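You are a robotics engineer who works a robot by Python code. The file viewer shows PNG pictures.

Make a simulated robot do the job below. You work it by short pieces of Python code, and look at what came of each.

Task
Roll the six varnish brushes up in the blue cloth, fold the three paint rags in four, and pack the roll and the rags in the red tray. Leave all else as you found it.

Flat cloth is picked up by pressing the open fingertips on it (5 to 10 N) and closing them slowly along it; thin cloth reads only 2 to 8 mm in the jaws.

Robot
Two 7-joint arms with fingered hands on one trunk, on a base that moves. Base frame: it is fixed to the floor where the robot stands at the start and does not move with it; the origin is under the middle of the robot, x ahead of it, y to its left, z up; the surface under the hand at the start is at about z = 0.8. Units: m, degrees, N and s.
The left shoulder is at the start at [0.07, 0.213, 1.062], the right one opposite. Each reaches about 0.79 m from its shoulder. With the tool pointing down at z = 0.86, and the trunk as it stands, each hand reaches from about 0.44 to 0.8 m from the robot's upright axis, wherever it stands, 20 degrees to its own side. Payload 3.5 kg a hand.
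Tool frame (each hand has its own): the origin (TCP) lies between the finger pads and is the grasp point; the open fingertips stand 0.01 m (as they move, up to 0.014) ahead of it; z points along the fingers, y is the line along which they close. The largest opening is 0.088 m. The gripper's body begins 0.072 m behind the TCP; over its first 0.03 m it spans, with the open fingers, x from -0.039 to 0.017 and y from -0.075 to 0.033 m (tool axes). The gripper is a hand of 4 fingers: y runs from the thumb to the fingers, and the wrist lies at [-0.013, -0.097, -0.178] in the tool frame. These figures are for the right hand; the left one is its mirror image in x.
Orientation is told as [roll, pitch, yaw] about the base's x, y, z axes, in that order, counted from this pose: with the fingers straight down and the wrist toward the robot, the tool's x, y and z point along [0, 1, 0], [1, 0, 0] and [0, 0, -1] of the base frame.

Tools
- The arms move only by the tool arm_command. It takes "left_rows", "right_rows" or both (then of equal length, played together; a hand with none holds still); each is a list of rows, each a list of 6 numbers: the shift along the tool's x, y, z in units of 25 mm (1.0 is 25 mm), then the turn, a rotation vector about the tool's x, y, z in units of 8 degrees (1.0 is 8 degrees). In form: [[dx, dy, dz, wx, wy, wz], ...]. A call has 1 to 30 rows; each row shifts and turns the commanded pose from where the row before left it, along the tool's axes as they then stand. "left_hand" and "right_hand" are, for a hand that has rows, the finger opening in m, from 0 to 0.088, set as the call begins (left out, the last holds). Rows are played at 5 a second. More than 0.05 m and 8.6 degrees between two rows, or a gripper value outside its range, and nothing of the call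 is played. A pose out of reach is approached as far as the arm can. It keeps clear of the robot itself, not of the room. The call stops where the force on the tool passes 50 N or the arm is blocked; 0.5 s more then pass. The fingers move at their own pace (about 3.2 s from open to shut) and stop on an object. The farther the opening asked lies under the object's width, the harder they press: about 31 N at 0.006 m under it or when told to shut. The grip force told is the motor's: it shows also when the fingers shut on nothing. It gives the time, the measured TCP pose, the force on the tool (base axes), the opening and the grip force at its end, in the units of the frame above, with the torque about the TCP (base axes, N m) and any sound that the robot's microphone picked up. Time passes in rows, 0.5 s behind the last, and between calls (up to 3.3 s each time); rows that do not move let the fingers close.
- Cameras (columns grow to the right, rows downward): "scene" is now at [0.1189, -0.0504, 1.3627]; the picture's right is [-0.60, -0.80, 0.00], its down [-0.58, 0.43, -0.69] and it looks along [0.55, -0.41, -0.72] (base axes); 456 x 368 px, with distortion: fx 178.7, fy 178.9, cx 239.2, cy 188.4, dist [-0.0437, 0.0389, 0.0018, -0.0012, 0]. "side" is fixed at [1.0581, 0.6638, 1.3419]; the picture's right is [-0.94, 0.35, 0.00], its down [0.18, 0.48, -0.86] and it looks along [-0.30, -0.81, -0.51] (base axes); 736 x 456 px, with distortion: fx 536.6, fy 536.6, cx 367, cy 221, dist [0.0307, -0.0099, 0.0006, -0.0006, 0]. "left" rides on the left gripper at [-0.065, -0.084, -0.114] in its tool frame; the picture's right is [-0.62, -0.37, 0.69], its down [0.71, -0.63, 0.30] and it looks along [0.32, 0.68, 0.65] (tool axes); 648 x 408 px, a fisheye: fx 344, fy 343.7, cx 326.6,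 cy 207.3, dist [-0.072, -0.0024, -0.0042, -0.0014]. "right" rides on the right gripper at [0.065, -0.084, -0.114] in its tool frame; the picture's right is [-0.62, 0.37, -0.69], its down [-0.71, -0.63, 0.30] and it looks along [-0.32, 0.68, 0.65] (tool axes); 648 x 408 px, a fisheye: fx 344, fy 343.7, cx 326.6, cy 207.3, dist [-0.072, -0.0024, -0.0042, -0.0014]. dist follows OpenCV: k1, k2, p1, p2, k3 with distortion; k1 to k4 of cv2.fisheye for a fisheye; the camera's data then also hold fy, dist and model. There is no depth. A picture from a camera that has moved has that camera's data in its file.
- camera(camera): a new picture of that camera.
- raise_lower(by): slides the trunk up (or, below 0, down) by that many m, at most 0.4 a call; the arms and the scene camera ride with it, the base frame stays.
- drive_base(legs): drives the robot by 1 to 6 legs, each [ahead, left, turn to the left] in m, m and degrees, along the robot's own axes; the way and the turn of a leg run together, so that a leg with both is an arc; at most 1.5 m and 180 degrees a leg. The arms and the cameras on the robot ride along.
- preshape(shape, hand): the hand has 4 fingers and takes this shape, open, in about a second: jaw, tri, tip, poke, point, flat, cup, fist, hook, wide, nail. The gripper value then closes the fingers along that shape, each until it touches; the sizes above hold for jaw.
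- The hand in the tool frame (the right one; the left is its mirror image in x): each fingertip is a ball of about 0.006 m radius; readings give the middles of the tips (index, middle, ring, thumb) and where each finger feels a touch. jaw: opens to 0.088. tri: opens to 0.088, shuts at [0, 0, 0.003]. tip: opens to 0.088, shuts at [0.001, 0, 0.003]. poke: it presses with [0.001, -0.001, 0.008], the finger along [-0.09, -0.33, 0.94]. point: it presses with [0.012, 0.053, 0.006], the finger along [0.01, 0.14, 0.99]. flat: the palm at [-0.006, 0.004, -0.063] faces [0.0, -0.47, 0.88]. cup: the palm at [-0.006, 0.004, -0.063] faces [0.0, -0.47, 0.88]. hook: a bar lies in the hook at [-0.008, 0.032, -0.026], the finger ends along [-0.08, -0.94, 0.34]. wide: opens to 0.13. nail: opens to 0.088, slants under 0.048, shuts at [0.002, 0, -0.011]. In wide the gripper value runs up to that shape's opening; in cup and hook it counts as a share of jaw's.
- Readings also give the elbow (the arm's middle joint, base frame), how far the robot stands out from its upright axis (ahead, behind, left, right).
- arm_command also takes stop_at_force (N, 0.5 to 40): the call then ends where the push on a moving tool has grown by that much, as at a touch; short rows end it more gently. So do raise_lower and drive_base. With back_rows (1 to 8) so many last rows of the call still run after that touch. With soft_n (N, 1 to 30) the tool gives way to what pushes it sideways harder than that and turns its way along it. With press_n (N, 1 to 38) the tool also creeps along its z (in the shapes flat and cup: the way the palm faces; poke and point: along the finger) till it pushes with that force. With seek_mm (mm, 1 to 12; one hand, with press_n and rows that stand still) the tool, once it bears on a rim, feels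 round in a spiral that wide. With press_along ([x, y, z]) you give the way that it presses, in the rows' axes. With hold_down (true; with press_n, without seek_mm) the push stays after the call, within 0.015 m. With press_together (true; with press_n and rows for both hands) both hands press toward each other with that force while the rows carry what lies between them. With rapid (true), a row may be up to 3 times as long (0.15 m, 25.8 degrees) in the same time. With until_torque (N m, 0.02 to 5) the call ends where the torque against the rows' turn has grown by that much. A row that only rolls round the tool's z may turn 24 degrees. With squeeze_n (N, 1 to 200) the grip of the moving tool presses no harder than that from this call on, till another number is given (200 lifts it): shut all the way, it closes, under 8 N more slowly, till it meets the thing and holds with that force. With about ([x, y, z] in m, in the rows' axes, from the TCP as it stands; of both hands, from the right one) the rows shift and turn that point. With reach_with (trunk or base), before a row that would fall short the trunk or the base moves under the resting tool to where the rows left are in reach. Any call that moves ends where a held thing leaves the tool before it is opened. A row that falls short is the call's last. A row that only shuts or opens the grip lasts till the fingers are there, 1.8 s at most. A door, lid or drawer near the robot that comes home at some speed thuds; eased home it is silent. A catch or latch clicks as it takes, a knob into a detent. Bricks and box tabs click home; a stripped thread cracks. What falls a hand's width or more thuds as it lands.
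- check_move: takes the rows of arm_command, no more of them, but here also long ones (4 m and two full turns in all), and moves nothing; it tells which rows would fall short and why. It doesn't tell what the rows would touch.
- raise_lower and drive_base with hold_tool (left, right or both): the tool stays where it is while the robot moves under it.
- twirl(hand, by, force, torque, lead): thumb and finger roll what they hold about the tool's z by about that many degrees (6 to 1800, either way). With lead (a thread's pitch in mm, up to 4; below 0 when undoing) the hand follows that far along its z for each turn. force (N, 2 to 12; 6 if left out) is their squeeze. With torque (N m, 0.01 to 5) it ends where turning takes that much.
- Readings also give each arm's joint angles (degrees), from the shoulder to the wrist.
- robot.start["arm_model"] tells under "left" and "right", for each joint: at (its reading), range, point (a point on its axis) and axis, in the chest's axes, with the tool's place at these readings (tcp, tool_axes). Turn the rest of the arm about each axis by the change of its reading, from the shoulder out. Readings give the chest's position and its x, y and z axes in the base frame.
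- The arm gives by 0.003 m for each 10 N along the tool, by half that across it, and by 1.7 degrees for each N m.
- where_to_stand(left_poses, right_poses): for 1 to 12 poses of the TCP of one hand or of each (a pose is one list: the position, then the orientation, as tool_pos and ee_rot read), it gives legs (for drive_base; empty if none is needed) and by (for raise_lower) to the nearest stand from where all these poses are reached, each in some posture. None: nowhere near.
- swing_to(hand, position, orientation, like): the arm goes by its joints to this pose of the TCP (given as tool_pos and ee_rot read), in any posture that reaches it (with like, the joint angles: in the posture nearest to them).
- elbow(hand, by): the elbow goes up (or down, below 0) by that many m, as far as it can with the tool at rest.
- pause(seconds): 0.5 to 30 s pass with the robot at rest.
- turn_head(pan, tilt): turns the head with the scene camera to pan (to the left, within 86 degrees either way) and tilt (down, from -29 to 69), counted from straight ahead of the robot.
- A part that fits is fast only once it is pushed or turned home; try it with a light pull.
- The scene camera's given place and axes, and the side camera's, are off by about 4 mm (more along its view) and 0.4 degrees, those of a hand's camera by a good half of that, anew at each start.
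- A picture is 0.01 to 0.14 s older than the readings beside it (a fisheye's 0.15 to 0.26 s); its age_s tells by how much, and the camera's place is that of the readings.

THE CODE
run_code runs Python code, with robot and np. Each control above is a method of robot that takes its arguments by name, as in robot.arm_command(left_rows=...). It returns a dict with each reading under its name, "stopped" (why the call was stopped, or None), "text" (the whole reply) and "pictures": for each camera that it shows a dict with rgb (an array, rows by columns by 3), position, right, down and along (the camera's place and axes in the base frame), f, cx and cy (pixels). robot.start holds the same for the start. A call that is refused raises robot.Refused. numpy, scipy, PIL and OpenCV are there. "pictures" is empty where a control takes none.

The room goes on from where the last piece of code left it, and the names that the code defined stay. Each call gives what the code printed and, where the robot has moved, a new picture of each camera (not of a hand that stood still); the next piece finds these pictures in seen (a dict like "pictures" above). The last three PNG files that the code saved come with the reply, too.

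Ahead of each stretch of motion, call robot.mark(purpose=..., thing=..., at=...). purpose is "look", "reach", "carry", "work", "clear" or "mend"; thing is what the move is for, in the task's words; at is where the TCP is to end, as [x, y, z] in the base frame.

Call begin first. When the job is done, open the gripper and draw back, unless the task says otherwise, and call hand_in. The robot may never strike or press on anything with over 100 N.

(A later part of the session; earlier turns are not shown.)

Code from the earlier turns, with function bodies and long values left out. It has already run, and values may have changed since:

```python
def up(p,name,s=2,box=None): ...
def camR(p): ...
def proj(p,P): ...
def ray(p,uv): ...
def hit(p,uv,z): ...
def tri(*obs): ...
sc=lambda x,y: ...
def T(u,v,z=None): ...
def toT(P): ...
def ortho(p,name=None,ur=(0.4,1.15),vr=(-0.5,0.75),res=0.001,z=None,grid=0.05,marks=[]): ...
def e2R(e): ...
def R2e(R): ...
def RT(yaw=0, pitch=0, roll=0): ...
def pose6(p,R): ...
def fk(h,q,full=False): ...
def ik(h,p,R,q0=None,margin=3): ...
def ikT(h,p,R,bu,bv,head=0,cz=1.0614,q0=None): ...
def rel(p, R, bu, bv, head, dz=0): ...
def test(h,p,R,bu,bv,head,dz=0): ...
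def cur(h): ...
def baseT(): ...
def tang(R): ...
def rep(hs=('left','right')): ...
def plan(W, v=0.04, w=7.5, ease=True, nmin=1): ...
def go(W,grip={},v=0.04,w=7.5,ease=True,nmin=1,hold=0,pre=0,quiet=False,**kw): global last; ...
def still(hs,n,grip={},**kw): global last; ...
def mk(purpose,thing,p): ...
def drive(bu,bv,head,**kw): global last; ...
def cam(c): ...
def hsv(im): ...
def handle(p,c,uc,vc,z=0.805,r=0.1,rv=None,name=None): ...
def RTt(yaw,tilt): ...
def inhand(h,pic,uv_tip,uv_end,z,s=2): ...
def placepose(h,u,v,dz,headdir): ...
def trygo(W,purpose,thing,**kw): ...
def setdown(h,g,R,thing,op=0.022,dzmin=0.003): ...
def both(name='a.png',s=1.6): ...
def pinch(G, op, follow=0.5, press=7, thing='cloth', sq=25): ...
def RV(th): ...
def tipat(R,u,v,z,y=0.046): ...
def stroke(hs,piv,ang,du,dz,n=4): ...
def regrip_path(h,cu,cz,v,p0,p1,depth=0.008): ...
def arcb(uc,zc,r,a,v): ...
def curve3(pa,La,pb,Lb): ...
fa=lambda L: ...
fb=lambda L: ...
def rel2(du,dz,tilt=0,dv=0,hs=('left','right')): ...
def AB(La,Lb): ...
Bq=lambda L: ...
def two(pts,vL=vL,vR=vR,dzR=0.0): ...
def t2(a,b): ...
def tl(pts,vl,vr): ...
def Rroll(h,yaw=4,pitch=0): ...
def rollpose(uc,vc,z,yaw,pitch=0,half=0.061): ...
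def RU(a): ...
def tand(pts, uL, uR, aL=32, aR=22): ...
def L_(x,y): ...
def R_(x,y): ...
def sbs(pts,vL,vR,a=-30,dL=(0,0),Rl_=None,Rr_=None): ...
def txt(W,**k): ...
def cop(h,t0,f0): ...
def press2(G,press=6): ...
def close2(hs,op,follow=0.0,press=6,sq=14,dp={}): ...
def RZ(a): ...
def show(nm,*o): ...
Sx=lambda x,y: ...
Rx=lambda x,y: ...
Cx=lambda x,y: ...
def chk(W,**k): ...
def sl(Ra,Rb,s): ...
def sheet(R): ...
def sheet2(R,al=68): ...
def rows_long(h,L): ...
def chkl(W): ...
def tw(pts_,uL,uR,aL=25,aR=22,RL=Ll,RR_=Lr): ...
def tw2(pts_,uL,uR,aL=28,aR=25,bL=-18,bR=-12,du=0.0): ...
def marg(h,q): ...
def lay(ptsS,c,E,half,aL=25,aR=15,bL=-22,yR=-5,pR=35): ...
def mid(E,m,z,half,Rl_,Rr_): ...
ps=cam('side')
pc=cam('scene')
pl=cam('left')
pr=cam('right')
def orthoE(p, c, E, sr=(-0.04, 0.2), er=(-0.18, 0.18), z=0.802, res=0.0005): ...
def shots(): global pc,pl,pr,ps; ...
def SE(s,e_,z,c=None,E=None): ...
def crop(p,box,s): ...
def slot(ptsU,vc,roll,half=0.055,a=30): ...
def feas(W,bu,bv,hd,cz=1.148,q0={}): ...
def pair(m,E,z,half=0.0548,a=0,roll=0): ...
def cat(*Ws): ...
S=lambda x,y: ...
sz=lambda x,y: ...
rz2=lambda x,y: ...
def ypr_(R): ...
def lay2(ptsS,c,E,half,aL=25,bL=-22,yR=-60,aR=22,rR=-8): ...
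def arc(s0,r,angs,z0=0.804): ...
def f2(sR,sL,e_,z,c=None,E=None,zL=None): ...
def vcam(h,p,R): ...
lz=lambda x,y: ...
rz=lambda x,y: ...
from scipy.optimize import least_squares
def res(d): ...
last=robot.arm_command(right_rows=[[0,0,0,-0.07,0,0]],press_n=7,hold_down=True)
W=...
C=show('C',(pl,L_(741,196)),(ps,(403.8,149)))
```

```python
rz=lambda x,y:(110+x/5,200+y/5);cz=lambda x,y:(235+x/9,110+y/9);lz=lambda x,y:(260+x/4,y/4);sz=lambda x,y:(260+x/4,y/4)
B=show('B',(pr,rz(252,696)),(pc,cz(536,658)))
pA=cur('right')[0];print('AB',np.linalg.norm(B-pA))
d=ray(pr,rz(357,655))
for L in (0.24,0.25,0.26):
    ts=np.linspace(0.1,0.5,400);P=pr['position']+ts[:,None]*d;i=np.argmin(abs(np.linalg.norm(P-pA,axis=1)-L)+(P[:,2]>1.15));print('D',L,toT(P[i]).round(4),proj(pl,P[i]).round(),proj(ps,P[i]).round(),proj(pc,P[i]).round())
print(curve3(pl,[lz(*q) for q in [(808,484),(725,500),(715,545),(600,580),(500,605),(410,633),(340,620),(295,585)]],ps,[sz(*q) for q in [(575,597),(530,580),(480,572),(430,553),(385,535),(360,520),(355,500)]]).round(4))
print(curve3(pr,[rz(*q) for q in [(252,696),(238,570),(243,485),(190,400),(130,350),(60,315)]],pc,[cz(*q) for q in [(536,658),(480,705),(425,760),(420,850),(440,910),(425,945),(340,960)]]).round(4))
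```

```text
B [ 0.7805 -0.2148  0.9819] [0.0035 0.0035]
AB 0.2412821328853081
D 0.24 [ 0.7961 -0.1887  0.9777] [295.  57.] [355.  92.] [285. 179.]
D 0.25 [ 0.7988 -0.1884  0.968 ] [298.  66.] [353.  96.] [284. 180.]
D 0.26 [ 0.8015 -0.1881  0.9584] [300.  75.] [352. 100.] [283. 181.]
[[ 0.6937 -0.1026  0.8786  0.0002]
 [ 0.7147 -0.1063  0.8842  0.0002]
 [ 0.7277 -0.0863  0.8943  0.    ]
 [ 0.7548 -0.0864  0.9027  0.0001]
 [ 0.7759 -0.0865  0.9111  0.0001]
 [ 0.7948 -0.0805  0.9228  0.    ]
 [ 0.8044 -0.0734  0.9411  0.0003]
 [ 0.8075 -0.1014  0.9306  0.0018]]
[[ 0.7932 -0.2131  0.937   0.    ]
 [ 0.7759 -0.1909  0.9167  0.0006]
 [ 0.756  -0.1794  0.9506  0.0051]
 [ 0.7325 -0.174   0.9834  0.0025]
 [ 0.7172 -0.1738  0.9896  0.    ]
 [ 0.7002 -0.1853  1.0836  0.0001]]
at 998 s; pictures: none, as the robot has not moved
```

```python
print(last["right joints allow a turn about the tool's z of"] if "right joints allow a turn about the tool's z of" in last else '')
for h in ('left','right'):
    print(h,[j['range'] for j in robot.start['arm_model'][h]['joints']] if 'joints' in robot.start['arm_model'][h] else list(robot.start['arm_model'][h].keys()))
for pos in ((0.70,-0.06,1.20),(0.68,-0.04,1.18),(0.66,-0.02,1.20),(0.70,-0.10,1.20)):
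    print(pos)
    for y in (120,135,150,165):
        print('  ',y,[ (pi,ro) for pi in (-20,0,20,40) for ro in (-30,0,30) if chkl({'right':[(T(*pos),RT(y,pi,ro))]})[0]])
```

```text
[120.0, -10.0]
left ['at', 'range', 'point', 'axis', 'slides', 'tcp', 'tool_axes']
right ['at', 'range', 'point', 'axis', 'slides', 'tcp', 'tool_axes']
(0.7, -0.06, 1.2)
   120 [(-20, -30), (-20, 0), (-20, 30), (0, -30), (0, 0), (0, 30), (20, -30), (20, 0), (20, 30), (40, -30), (40, 0), (40, 30)]
   135 [(-20, -30), (-20, 0), (0, -30), (0, 0), (20, -30), (20, 0), (40, -30), (40, 0)]
   150 [(-20, -30), (-20, 0), (0, -30), (0, 0), (20, -30), (20, 0), (40, -30), (40, 0)]
   165 [(-20, -30), (-20, 0), (0, -30), (0, 0), (20, -30), (20, 0), (40, -30)]
(0.68, -0.04, 1.18)
   120 [(-20, -30), (-20, 0), (-20, 30), (0, -30), (0, 0), (0, 30), (20, -30), (20, 0), (20, 30), (40, -30), (40, 0), (40, 30)]
   135 [(-20, -30), (-20, 0), (0, -30), (0, 0), (20, -30), (20, 0), (20, 30), (40, -30), (40, 0), (40, 30)]
   150 [(-20, -30), (-20, 0), (0, -30), (0, 0), (20, -30), (20, 0), (40, -30), (40, 0)]
   165 [(-20, -30), (-20, 0), (0, -30), (0, 0), (20, -30), (20, 0), (40, -30), (40, 0)]
(0.66, -0.02, 1.2)
   120 [(-20, -30), (-20, 0), (-20, 30), (0, -30), (0, 0), (0, 30), (20, -30), (20, 0), (20, 30), (40, -30), (40, 0), (40, 30)]
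   135 [(-20, -30), (-20, 0), (0, -30), (0, 0), (0, 30), (20, -30), (20, 0), (20, 30), (40, -30), (40, 0), (40, 30)]
   150 [(-20, -30), (-20, 0), (0, -30), (0, 0), (20, -30), (20, 0), (40, -30), (40, 0)]
   165 [(-20, -30), (-20, 0), (0, -30), (0, 0), (20, -30), (20, 0), (40, -30), (40, 0)]
(0.7, -0.1, 1.2)
   120 [(-20, -30), (-20, 0), (-20, 30), (0, -30), (0, 0), (0, 30), (20, -30), (20, 0), (20, 30), (40, -30), (40, 0), (40, 30)]
   135 [(-20, -30), (-20, 0), (-20, 30), (0, -30), (0, 0), (20, -30), (20, 0), (40, -30), (40, 0)]
   150 [(-20, -30), (-20, 0), (-20, 30), (0, -30), (0, 0), (20, -30), (20, 0), (40, -30), (40, 0)]
   165 [(-20, -30), (-20, 0), (-20, 30), (0, -30), (0, 0), (20, -30), (20, 0), (40, -30)]
at 998 s; pictures: scene, side
```

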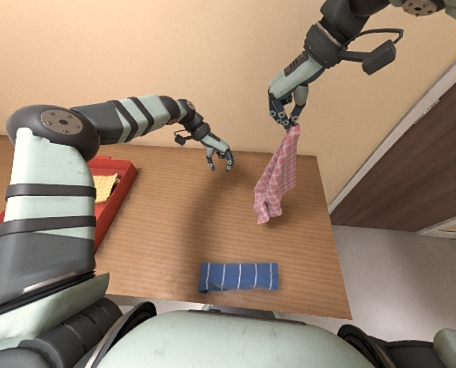

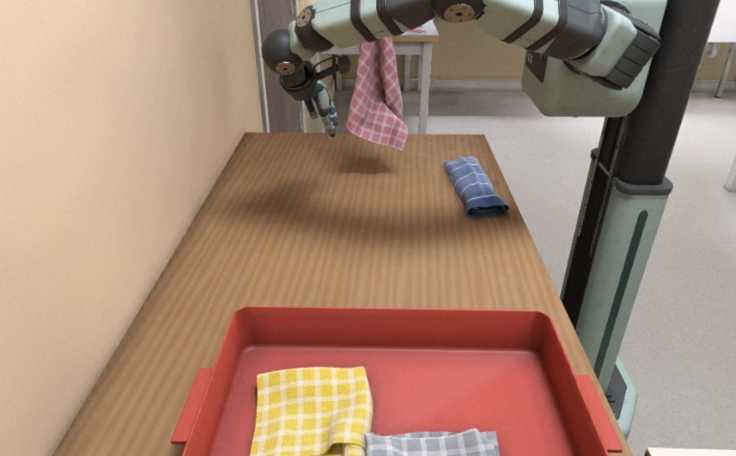

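```python
W={'right':[(T(0.73,-0.11,1.205),RT(122,-5,-5)),(T(0.695,-0.085,1.20),RT(160,0,-10))],
   'left':[(T(0.815,0.03,0.975),RT(-97,0,-21)),(T(0.795,0.005,0.975),RT(-110,0,-22))]}
W2=cat(W,{'right':[W['right'][-1]],'left':[(T(0.745,-0.06,0.965),RT(-115,0,-24))]})
print(chkl(W2))
ok=trygo(W,'work','pink paint rag, turn its next corner to the left hand',v=0.015,w=5,hold=4)
shots();both()
up(ps,'side_z.png',4,(290,0,490,250))
up(pc,'scene_z.png',8,(190,100,300,245))
```

```text
(True, '')
R t 1001.7 uvz [ 0.6947 -0.0846  1.1997] ypr [160.    0.3 -10.1] F [1.1, 1.3, -0.8] gap 0.0 grip 13.8 q [141, 14, 53, 78, -18, -94, -99] {}
L t 1001.7 uvz [0.7948 0.0046 0.9744] ypr [-110.1   -0.   -22. ] F [-0.6, -0.4, -1.1] gap 0.0336 grip 0.1 q [115, 11, 35, 64, 5, -82, -92] {}
at 1002 s; pictures: scene, right, left, side, a.png, side_z.png, scene_z.png
```

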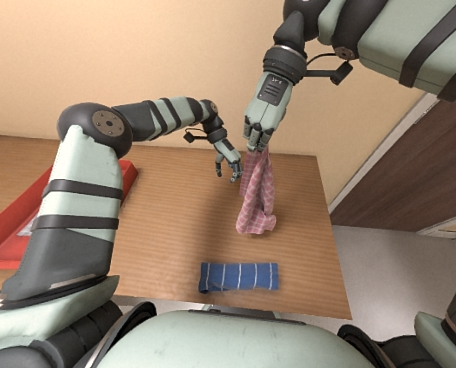

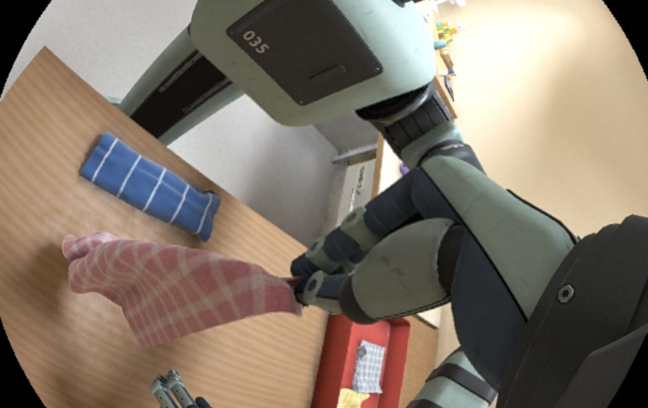

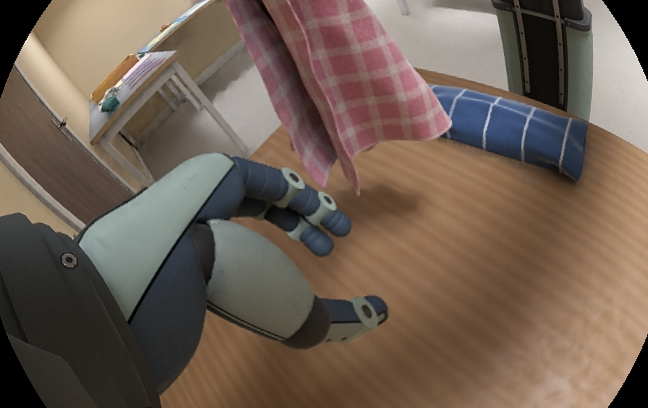

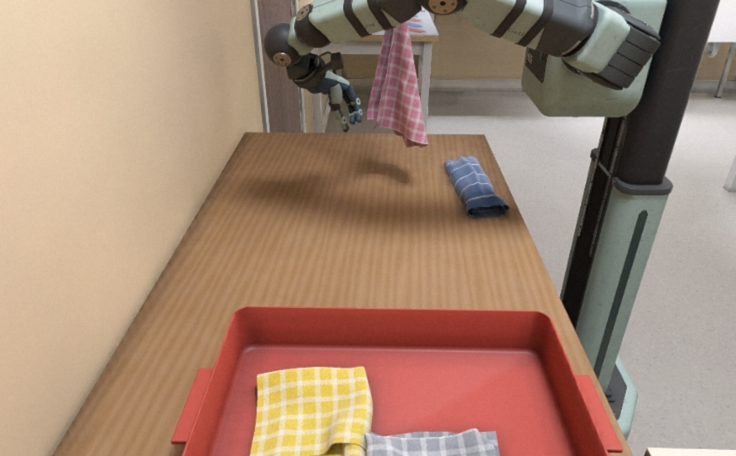

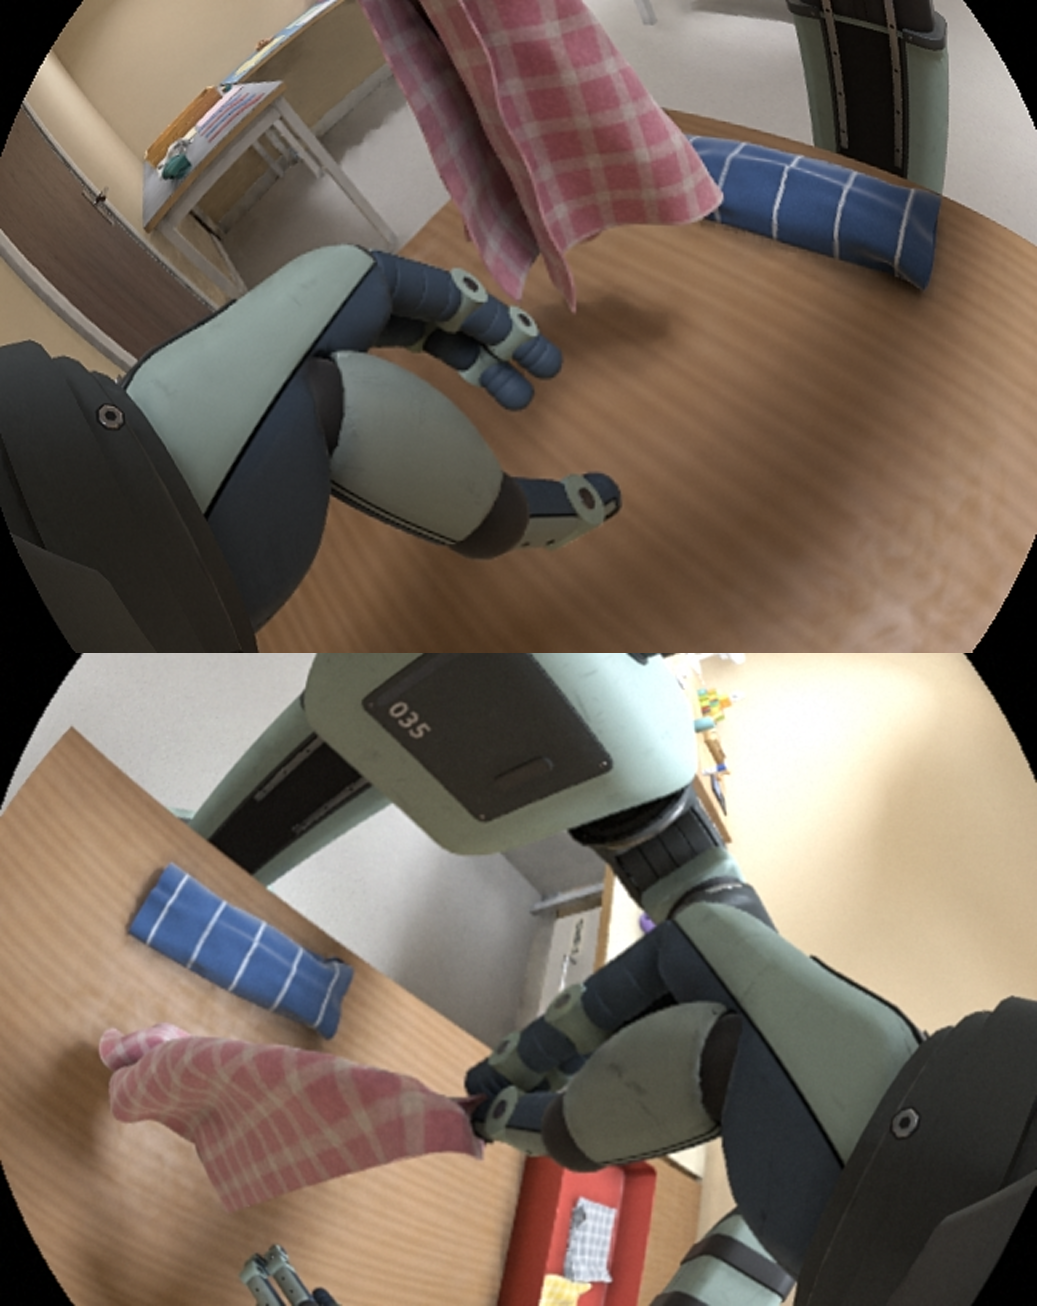

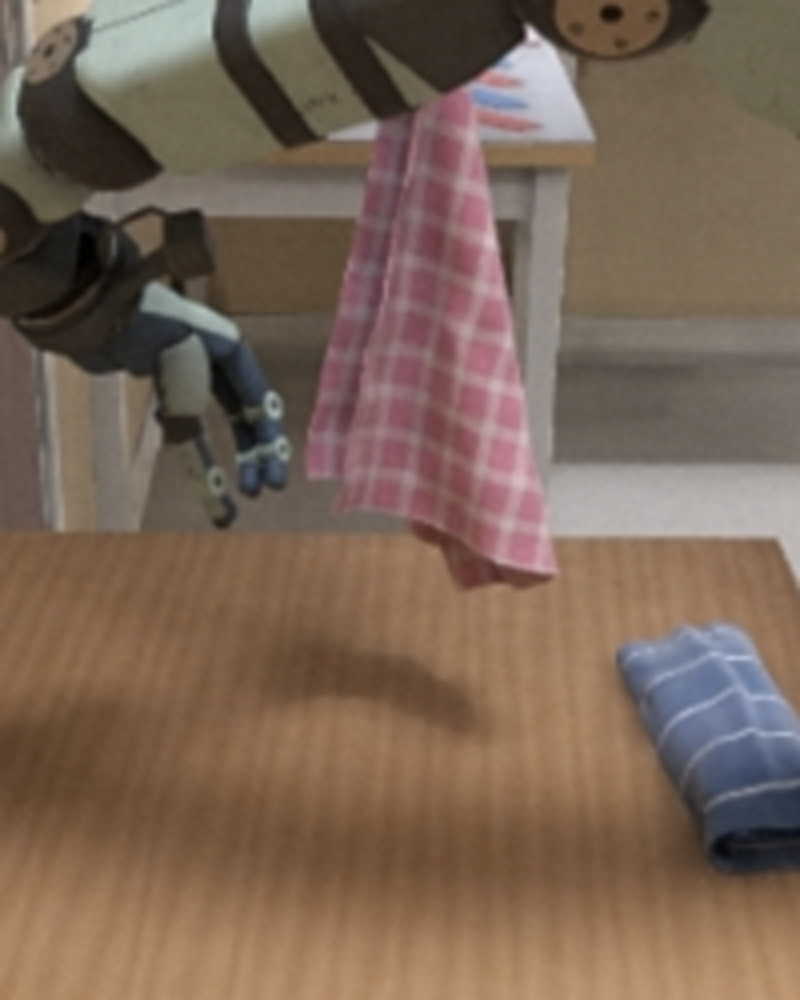

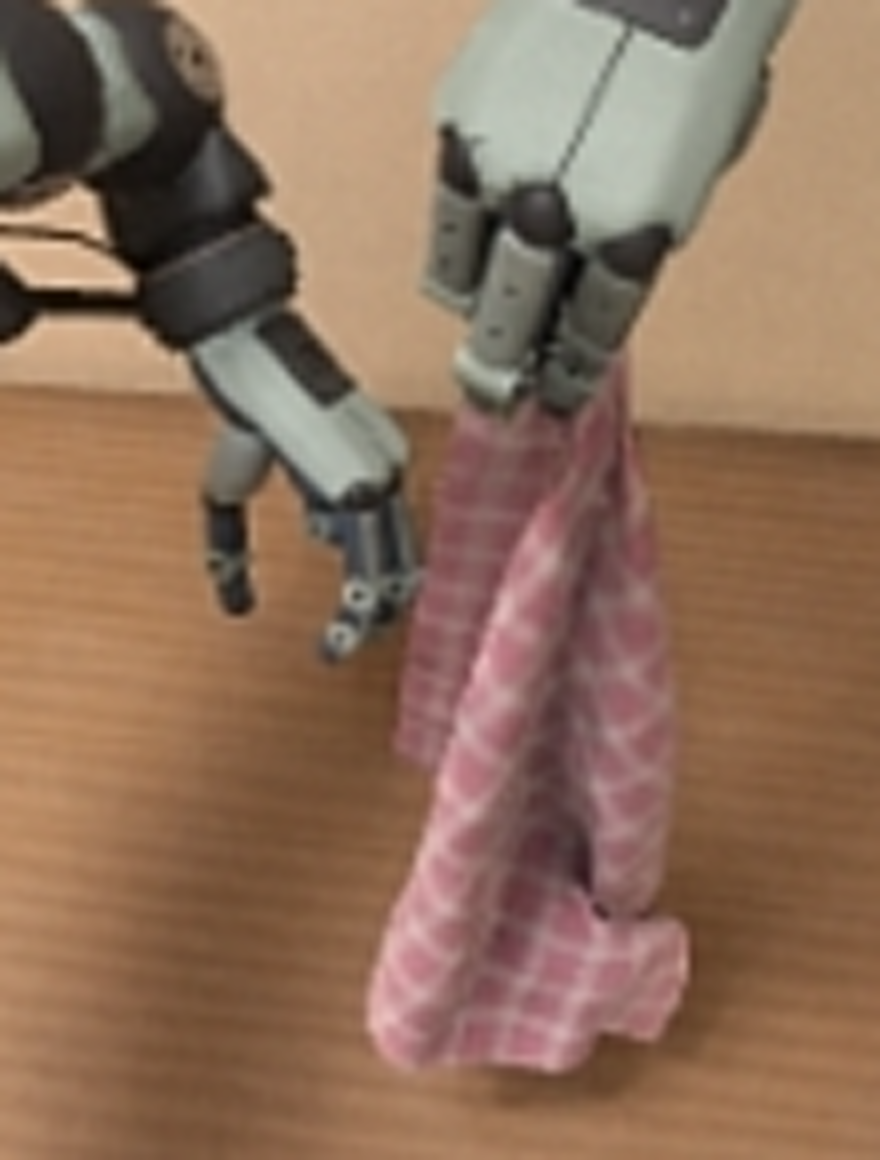

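```python
sz=lambda x,y:(290+x/4,y/4);cz=lambda x,y:(190+x/8,100+y/8)
D=show('D',(pl,L_(574,313)),(ps,sz(335,513)),(pc,cz(395,748)))
D1=show('D l+c',(pl,L_(574,313)),(pc,cz(395,748)))
D2=show('D l+s',(pl,L_(574,313)),(ps,sz(335,513)))
B=show('B',(pl,L_(516,298)),(ps,sz(307,477)),(pr,R_(232,1210)))
up(pl,'l_z.png',5,(250,0,470,210))
up(ps,'side_z.png',9,(355,50,435,150))
p,R=cur('left');print(R.T@(D-p),R.T@(B-p))
```

```text
D [ 0.7496 -0.044   0.9441] [0.0016 0.0019 0.0011]
D l+c [ 0.749  -0.0442  0.9425] [0.0007 0.0007]
D l+s [ 0.7507 -0.0393  0.9474] [0.0003 0.0003]
B [ 0.7627 -0.0484  0.9646] [0.0017 0.0031 0.0028]
[-0.0125  0.0612  0.0378] [-0.0074  0.0608  0.0135]
at 1002 s; pictures: l_z.png, side_z.png
```

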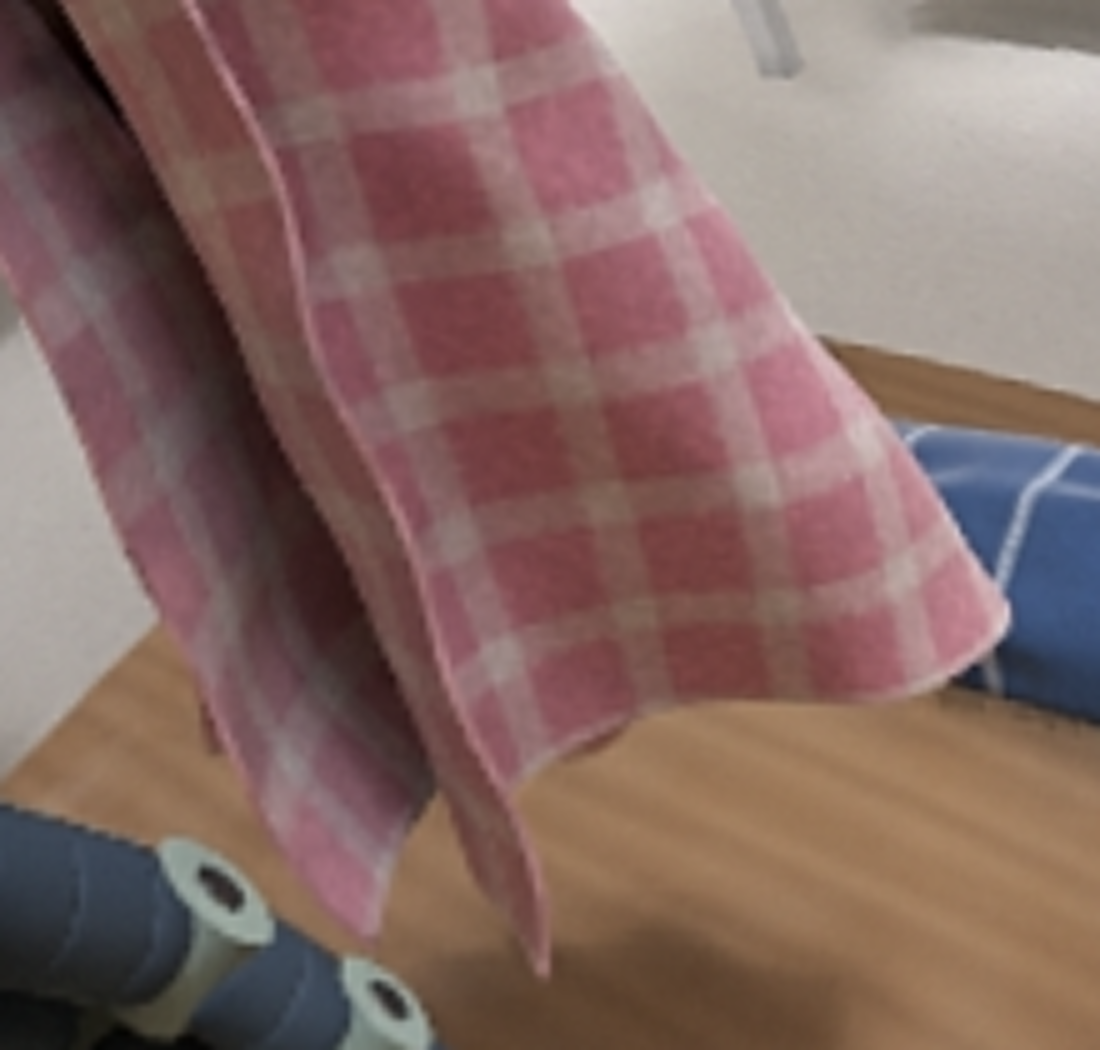

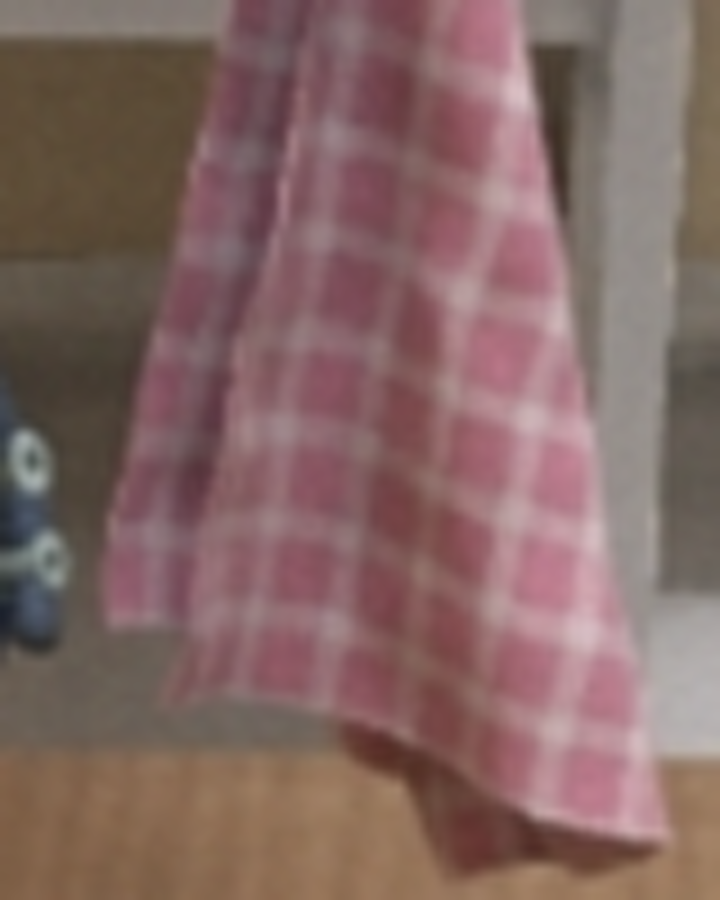

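```python
W={'right':[(T(0.697,-0.087,1.20),RT(156,-6,-4)),(T(0.70,-0.09,1.20),RT(152,-12,3))],
   'left':[(T(0.795,0.025,0.972),RT(-68,0,-40)),(T(0.785,0.012,0.968),RT(-25,0,-58))]}
W2=cat(W,{'right':[W['right'][-1]],'left':[(T(0.755,-0.06,0.957),RT(-25,0,-58))]})
print(chkl(W2))
ok=trygo(W,'reach','pink paint rag, second corner',grip={'left':0.026},v=0.015,w=6.5,hold=2)
shots();both()
up(ps,'side_z.png',4,(290,0,490,250))
up(pc,'scene_z.png',8,(190,100,300,245))
```

```text
(True, '')
R t 1006.5 uvz [ 0.7001 -0.0888  1.1998] ypr [152.2 -12.1   2.9] F [0.2, 0.9, -0.9] gap 0.0 grip 14.2 q [150, 4, 44, 76, -10, -95, -99] {}
L t 1006.5 uvz [0.7849 0.0113 0.968 ] ypr [-25.2   0.1 -58.2] F [-0.6, 1.7, -1.9] gap 0.0254 grip 0.1 q [93, 59, 72, 104, 13, -25, -36] {}
at 1007 s; pictures: scene, right, left, side, a.png, side_z.png, scene_z.png
```

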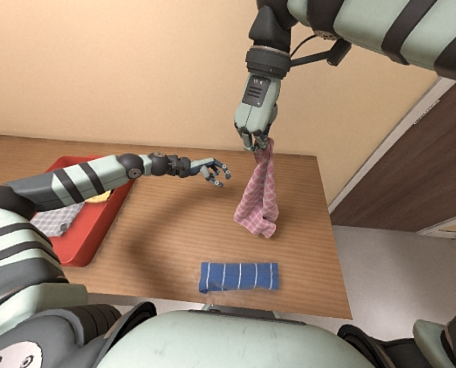

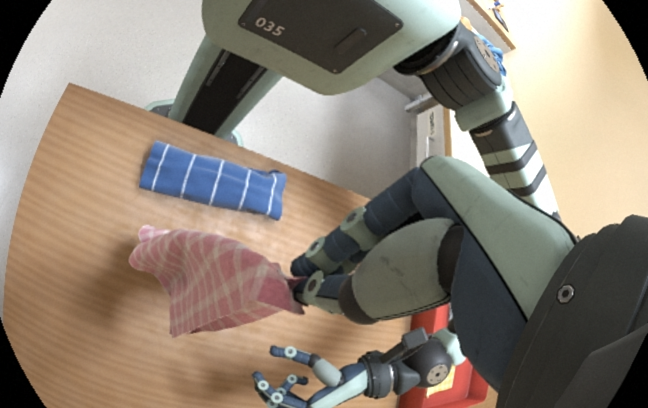

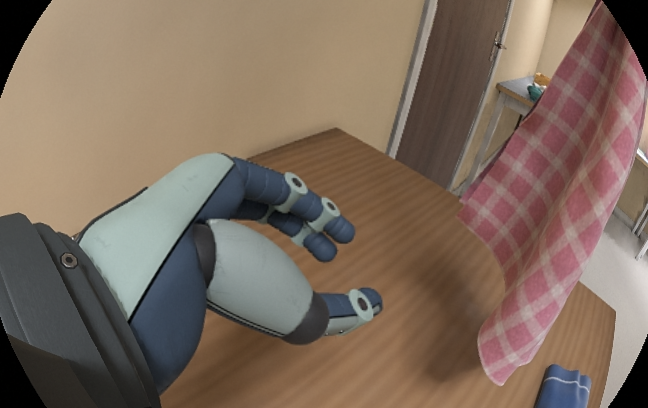

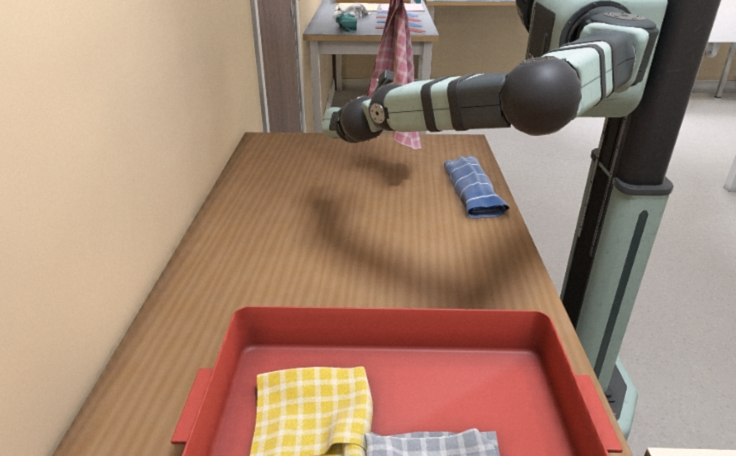

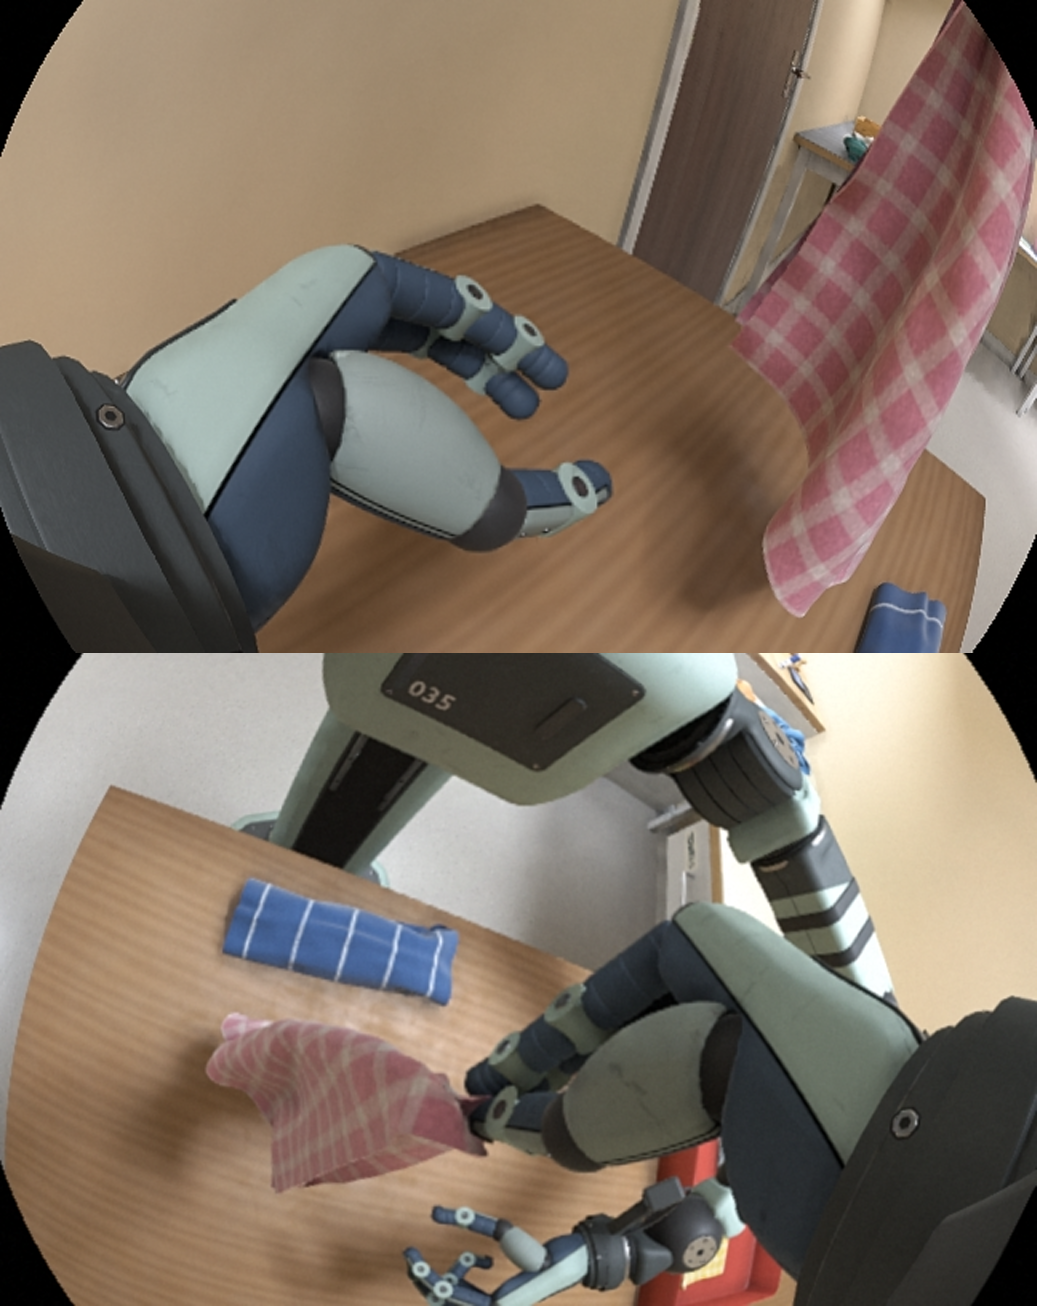

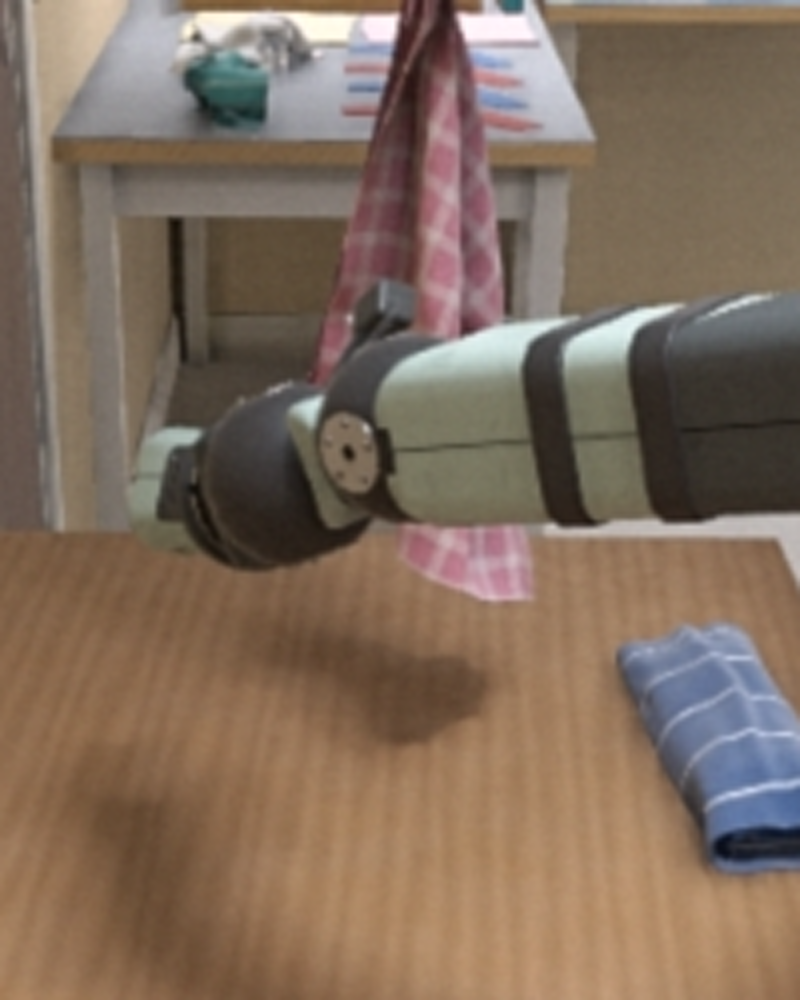

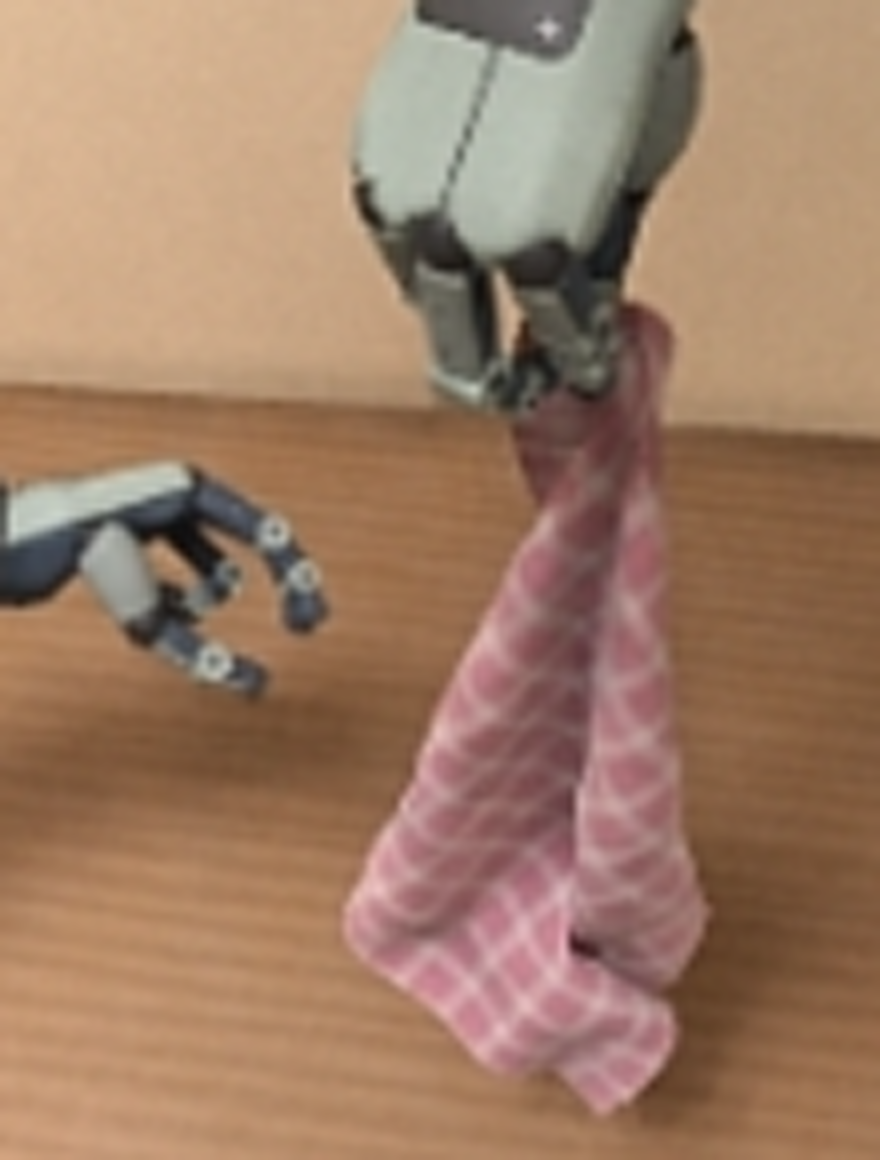

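```python
up(pl,'l_z.png',7,(440,110,570,300))
up(pr,'r_z.png',7,(150,250,310,350))
D=show('D',(pl,L_(733,346)),(pr,R_(325,1184)))
B=show('B',(pl,L_(735,318)),(pr,R_(275,1190)))
```

```text
D [ 0.7604 -0.0704  0.9712] [0.003 0.003]
B [ 0.7718 -0.1032  0.9631] [0.0018 0.0018]
at 1007 s; pictures: l_z.png, r_z.png
```

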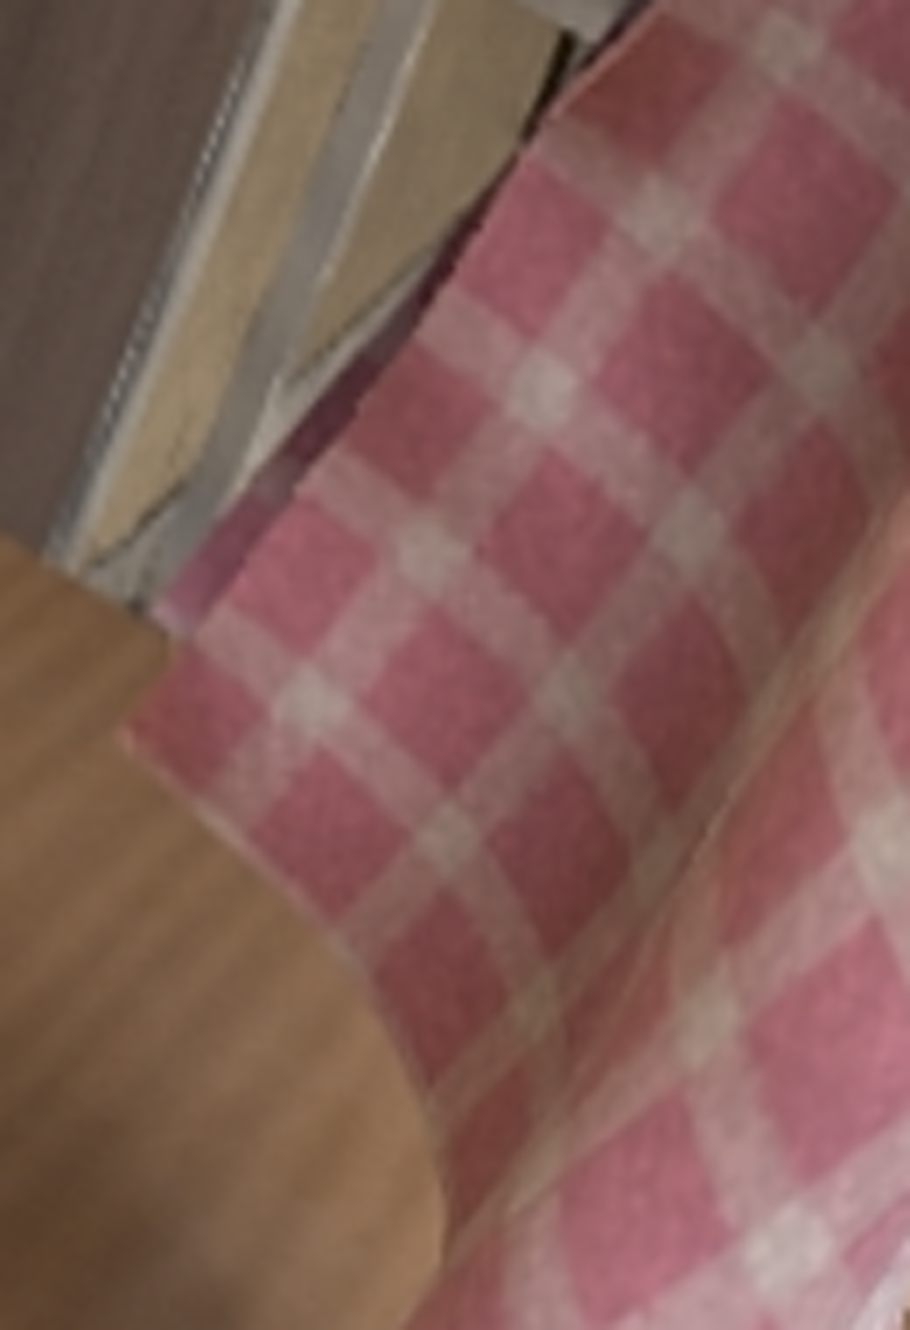

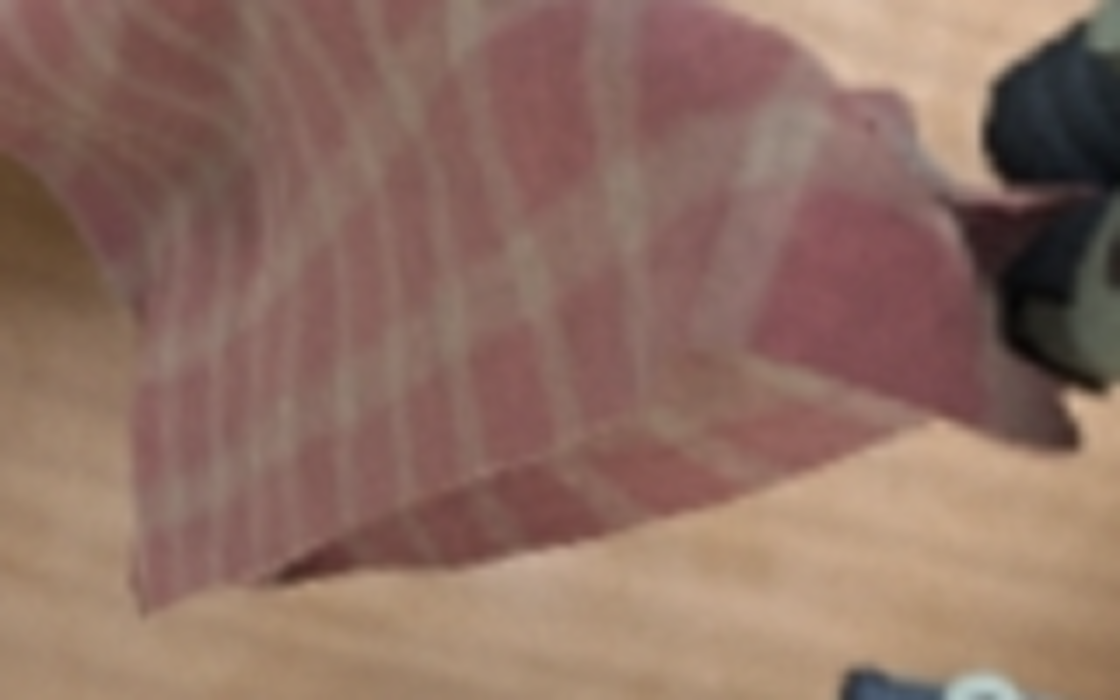

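```python
lz=lambda x,y:(440+x/7,110+y/7);rz=lambda x,y:(150+x/7,250+y/7)
D=show('D',(pl,lz(125,737)),(pr,rz(130,575)))
B=show('B',(pl,lz(150,608)),(pr,rz(143,615)))
print('AD',np.linalg.norm(D-cur('right')[0]),'AB',np.linalg.norm(B-cur('right')[0]))
grid={(0,0):(310,705),(1,0):(432,557),(2,0):(545,397),(3,0):(658,218),(0,1):(450,840),(1,1):(568,693),(2,1):(688,537),(3,1):(822,368),(0,2):(540,1005),(1,2):(655,865)}
ks=list(grid);rays={k:ray(pl,lz(*grid[k])) for k in ks};o=np.array(pl['position'])
def res(t):
    P={k:o+t[i]*rays[k] for i,k in enumerate(ks)};r=[]
    for (i,j) in ks:
        for a,b,L in ((1,0,1),(0,1,1),(1,1,2**.5),(1,-1,2**.5)):
            if (i+a,j+b) in P: r.append(np.linalg.norm(P[(i,j)]-P[(i+a,j+b)])-0.021*L)
    return r
for sgn in (1,-1):
    r=least_squares(res,[0.2+sgn*0.005*k[1]-0.01*k[0] for k in ks]);print('cost',r.cost)
    for i,k in enumerate(ks): print(k,toT(o+r.x[i]*rays[k]).round(4))
top=curve3(pl,[lz(*q) for q in [(125,737),(200,628),(300,485),(425,322),(535,135),(655,0)]],pr,[rz(*q) for q in [(100,572),(130,575),(260,585),(350,572),(450,570),(600,537),(740,500),(930,425)]]);print(top.round(4))
```

```text
D [ 0.7691 -0.1054  0.9496] [0.0006 0.0006]
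B [ 0.7729 -0.1049  0.9645] [0.0003 0.0003]
AD 0.26007922865775607 AB 0.24687558124442358
cost 3.102389016769742e-06
(0, 0) [ 0.7544 -0.1125  0.9608]
(1, 0) [ 0.7502 -0.1153  0.9812]
(2, 0) [ 0.747  -0.1163  1.002 ]
(3, 0) [ 0.7441 -0.1197  1.0231]
(0, 1) [ 0.7341 -0.1107  0.9578]
(1, 1) [ 0.731  -0.1108  0.9791]
(2, 1) [ 0.7277 -0.1102  1.0003]
(3, 1) [ 0.7229 -0.1172  1.02  ]
(0, 2) [ 0.7171 -0.0986  0.9553]
(1, 2) [ 0.7151 -0.0972  0.9761]
cost 3.1023890434239166e-06
(0, 0) [ 0.7544 -0.1125  0.9608]
(1, 0) [ 0.7502 -0.1153  0.9812]
(2, 0) [ 0.747  -0.1163  1.002 ]
(3, 0) [ 0.7441 -0.1197  1.0231]
(0, 1) [ 0.7341 -0.1107  0.9578]
(1, 1) [ 0.731  -0.1108  0.9791]
(2, 1) [ 0.7277 -0.1102  1.0003]
(3, 1) [ 0.7229 -0.1172  1.02  ]
(0, 2) [ 0.7171 -0.0986  0.9553]
(1, 2) [ 0.7151 -0.0972  0.9761]
[[ 0.77   -0.11    0.9467  0.0005]
 [ 0.7682 -0.1122  0.9615  0.0005]
 [ 0.7657 -0.115   0.9803  0.0002]
 [ 0.7588 -0.0967  1.0093  0.    ]
 [ 0.7566 -0.101   1.0287  0.    ]
 [ 0.7503 -0.0927  1.0469  0.    ]]
at 1007 s; pictures: none, as the robot has not moved
```

```python
W={'right':[(T(0.70,-0.095,1.20),RT(158,2,-17))]}
print(chkl(W))
ok=trygo(W,'work','pink paint rag, part its two hanging flaps',v=0.015,w=3.5,hold=4)
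shots();both()
up(pl,'l_z.png',4,(400,60,620,330))
up(pc,'scene_z.png',8,(190,100,300,245))
```

```text
(True, '')
R t 1010.0 uvz [ 0.6998 -0.0956  1.2001] ypr [157.7   2.  -16.8] F [1.2, 1.3, -0.4] gap 0.0 grip 13.8 q [141, 20, 52, 83, -17, -89, -104] {}
at 1011 s; pictures: scene, right, side, a.png, l_z.png, scene_z.png
```

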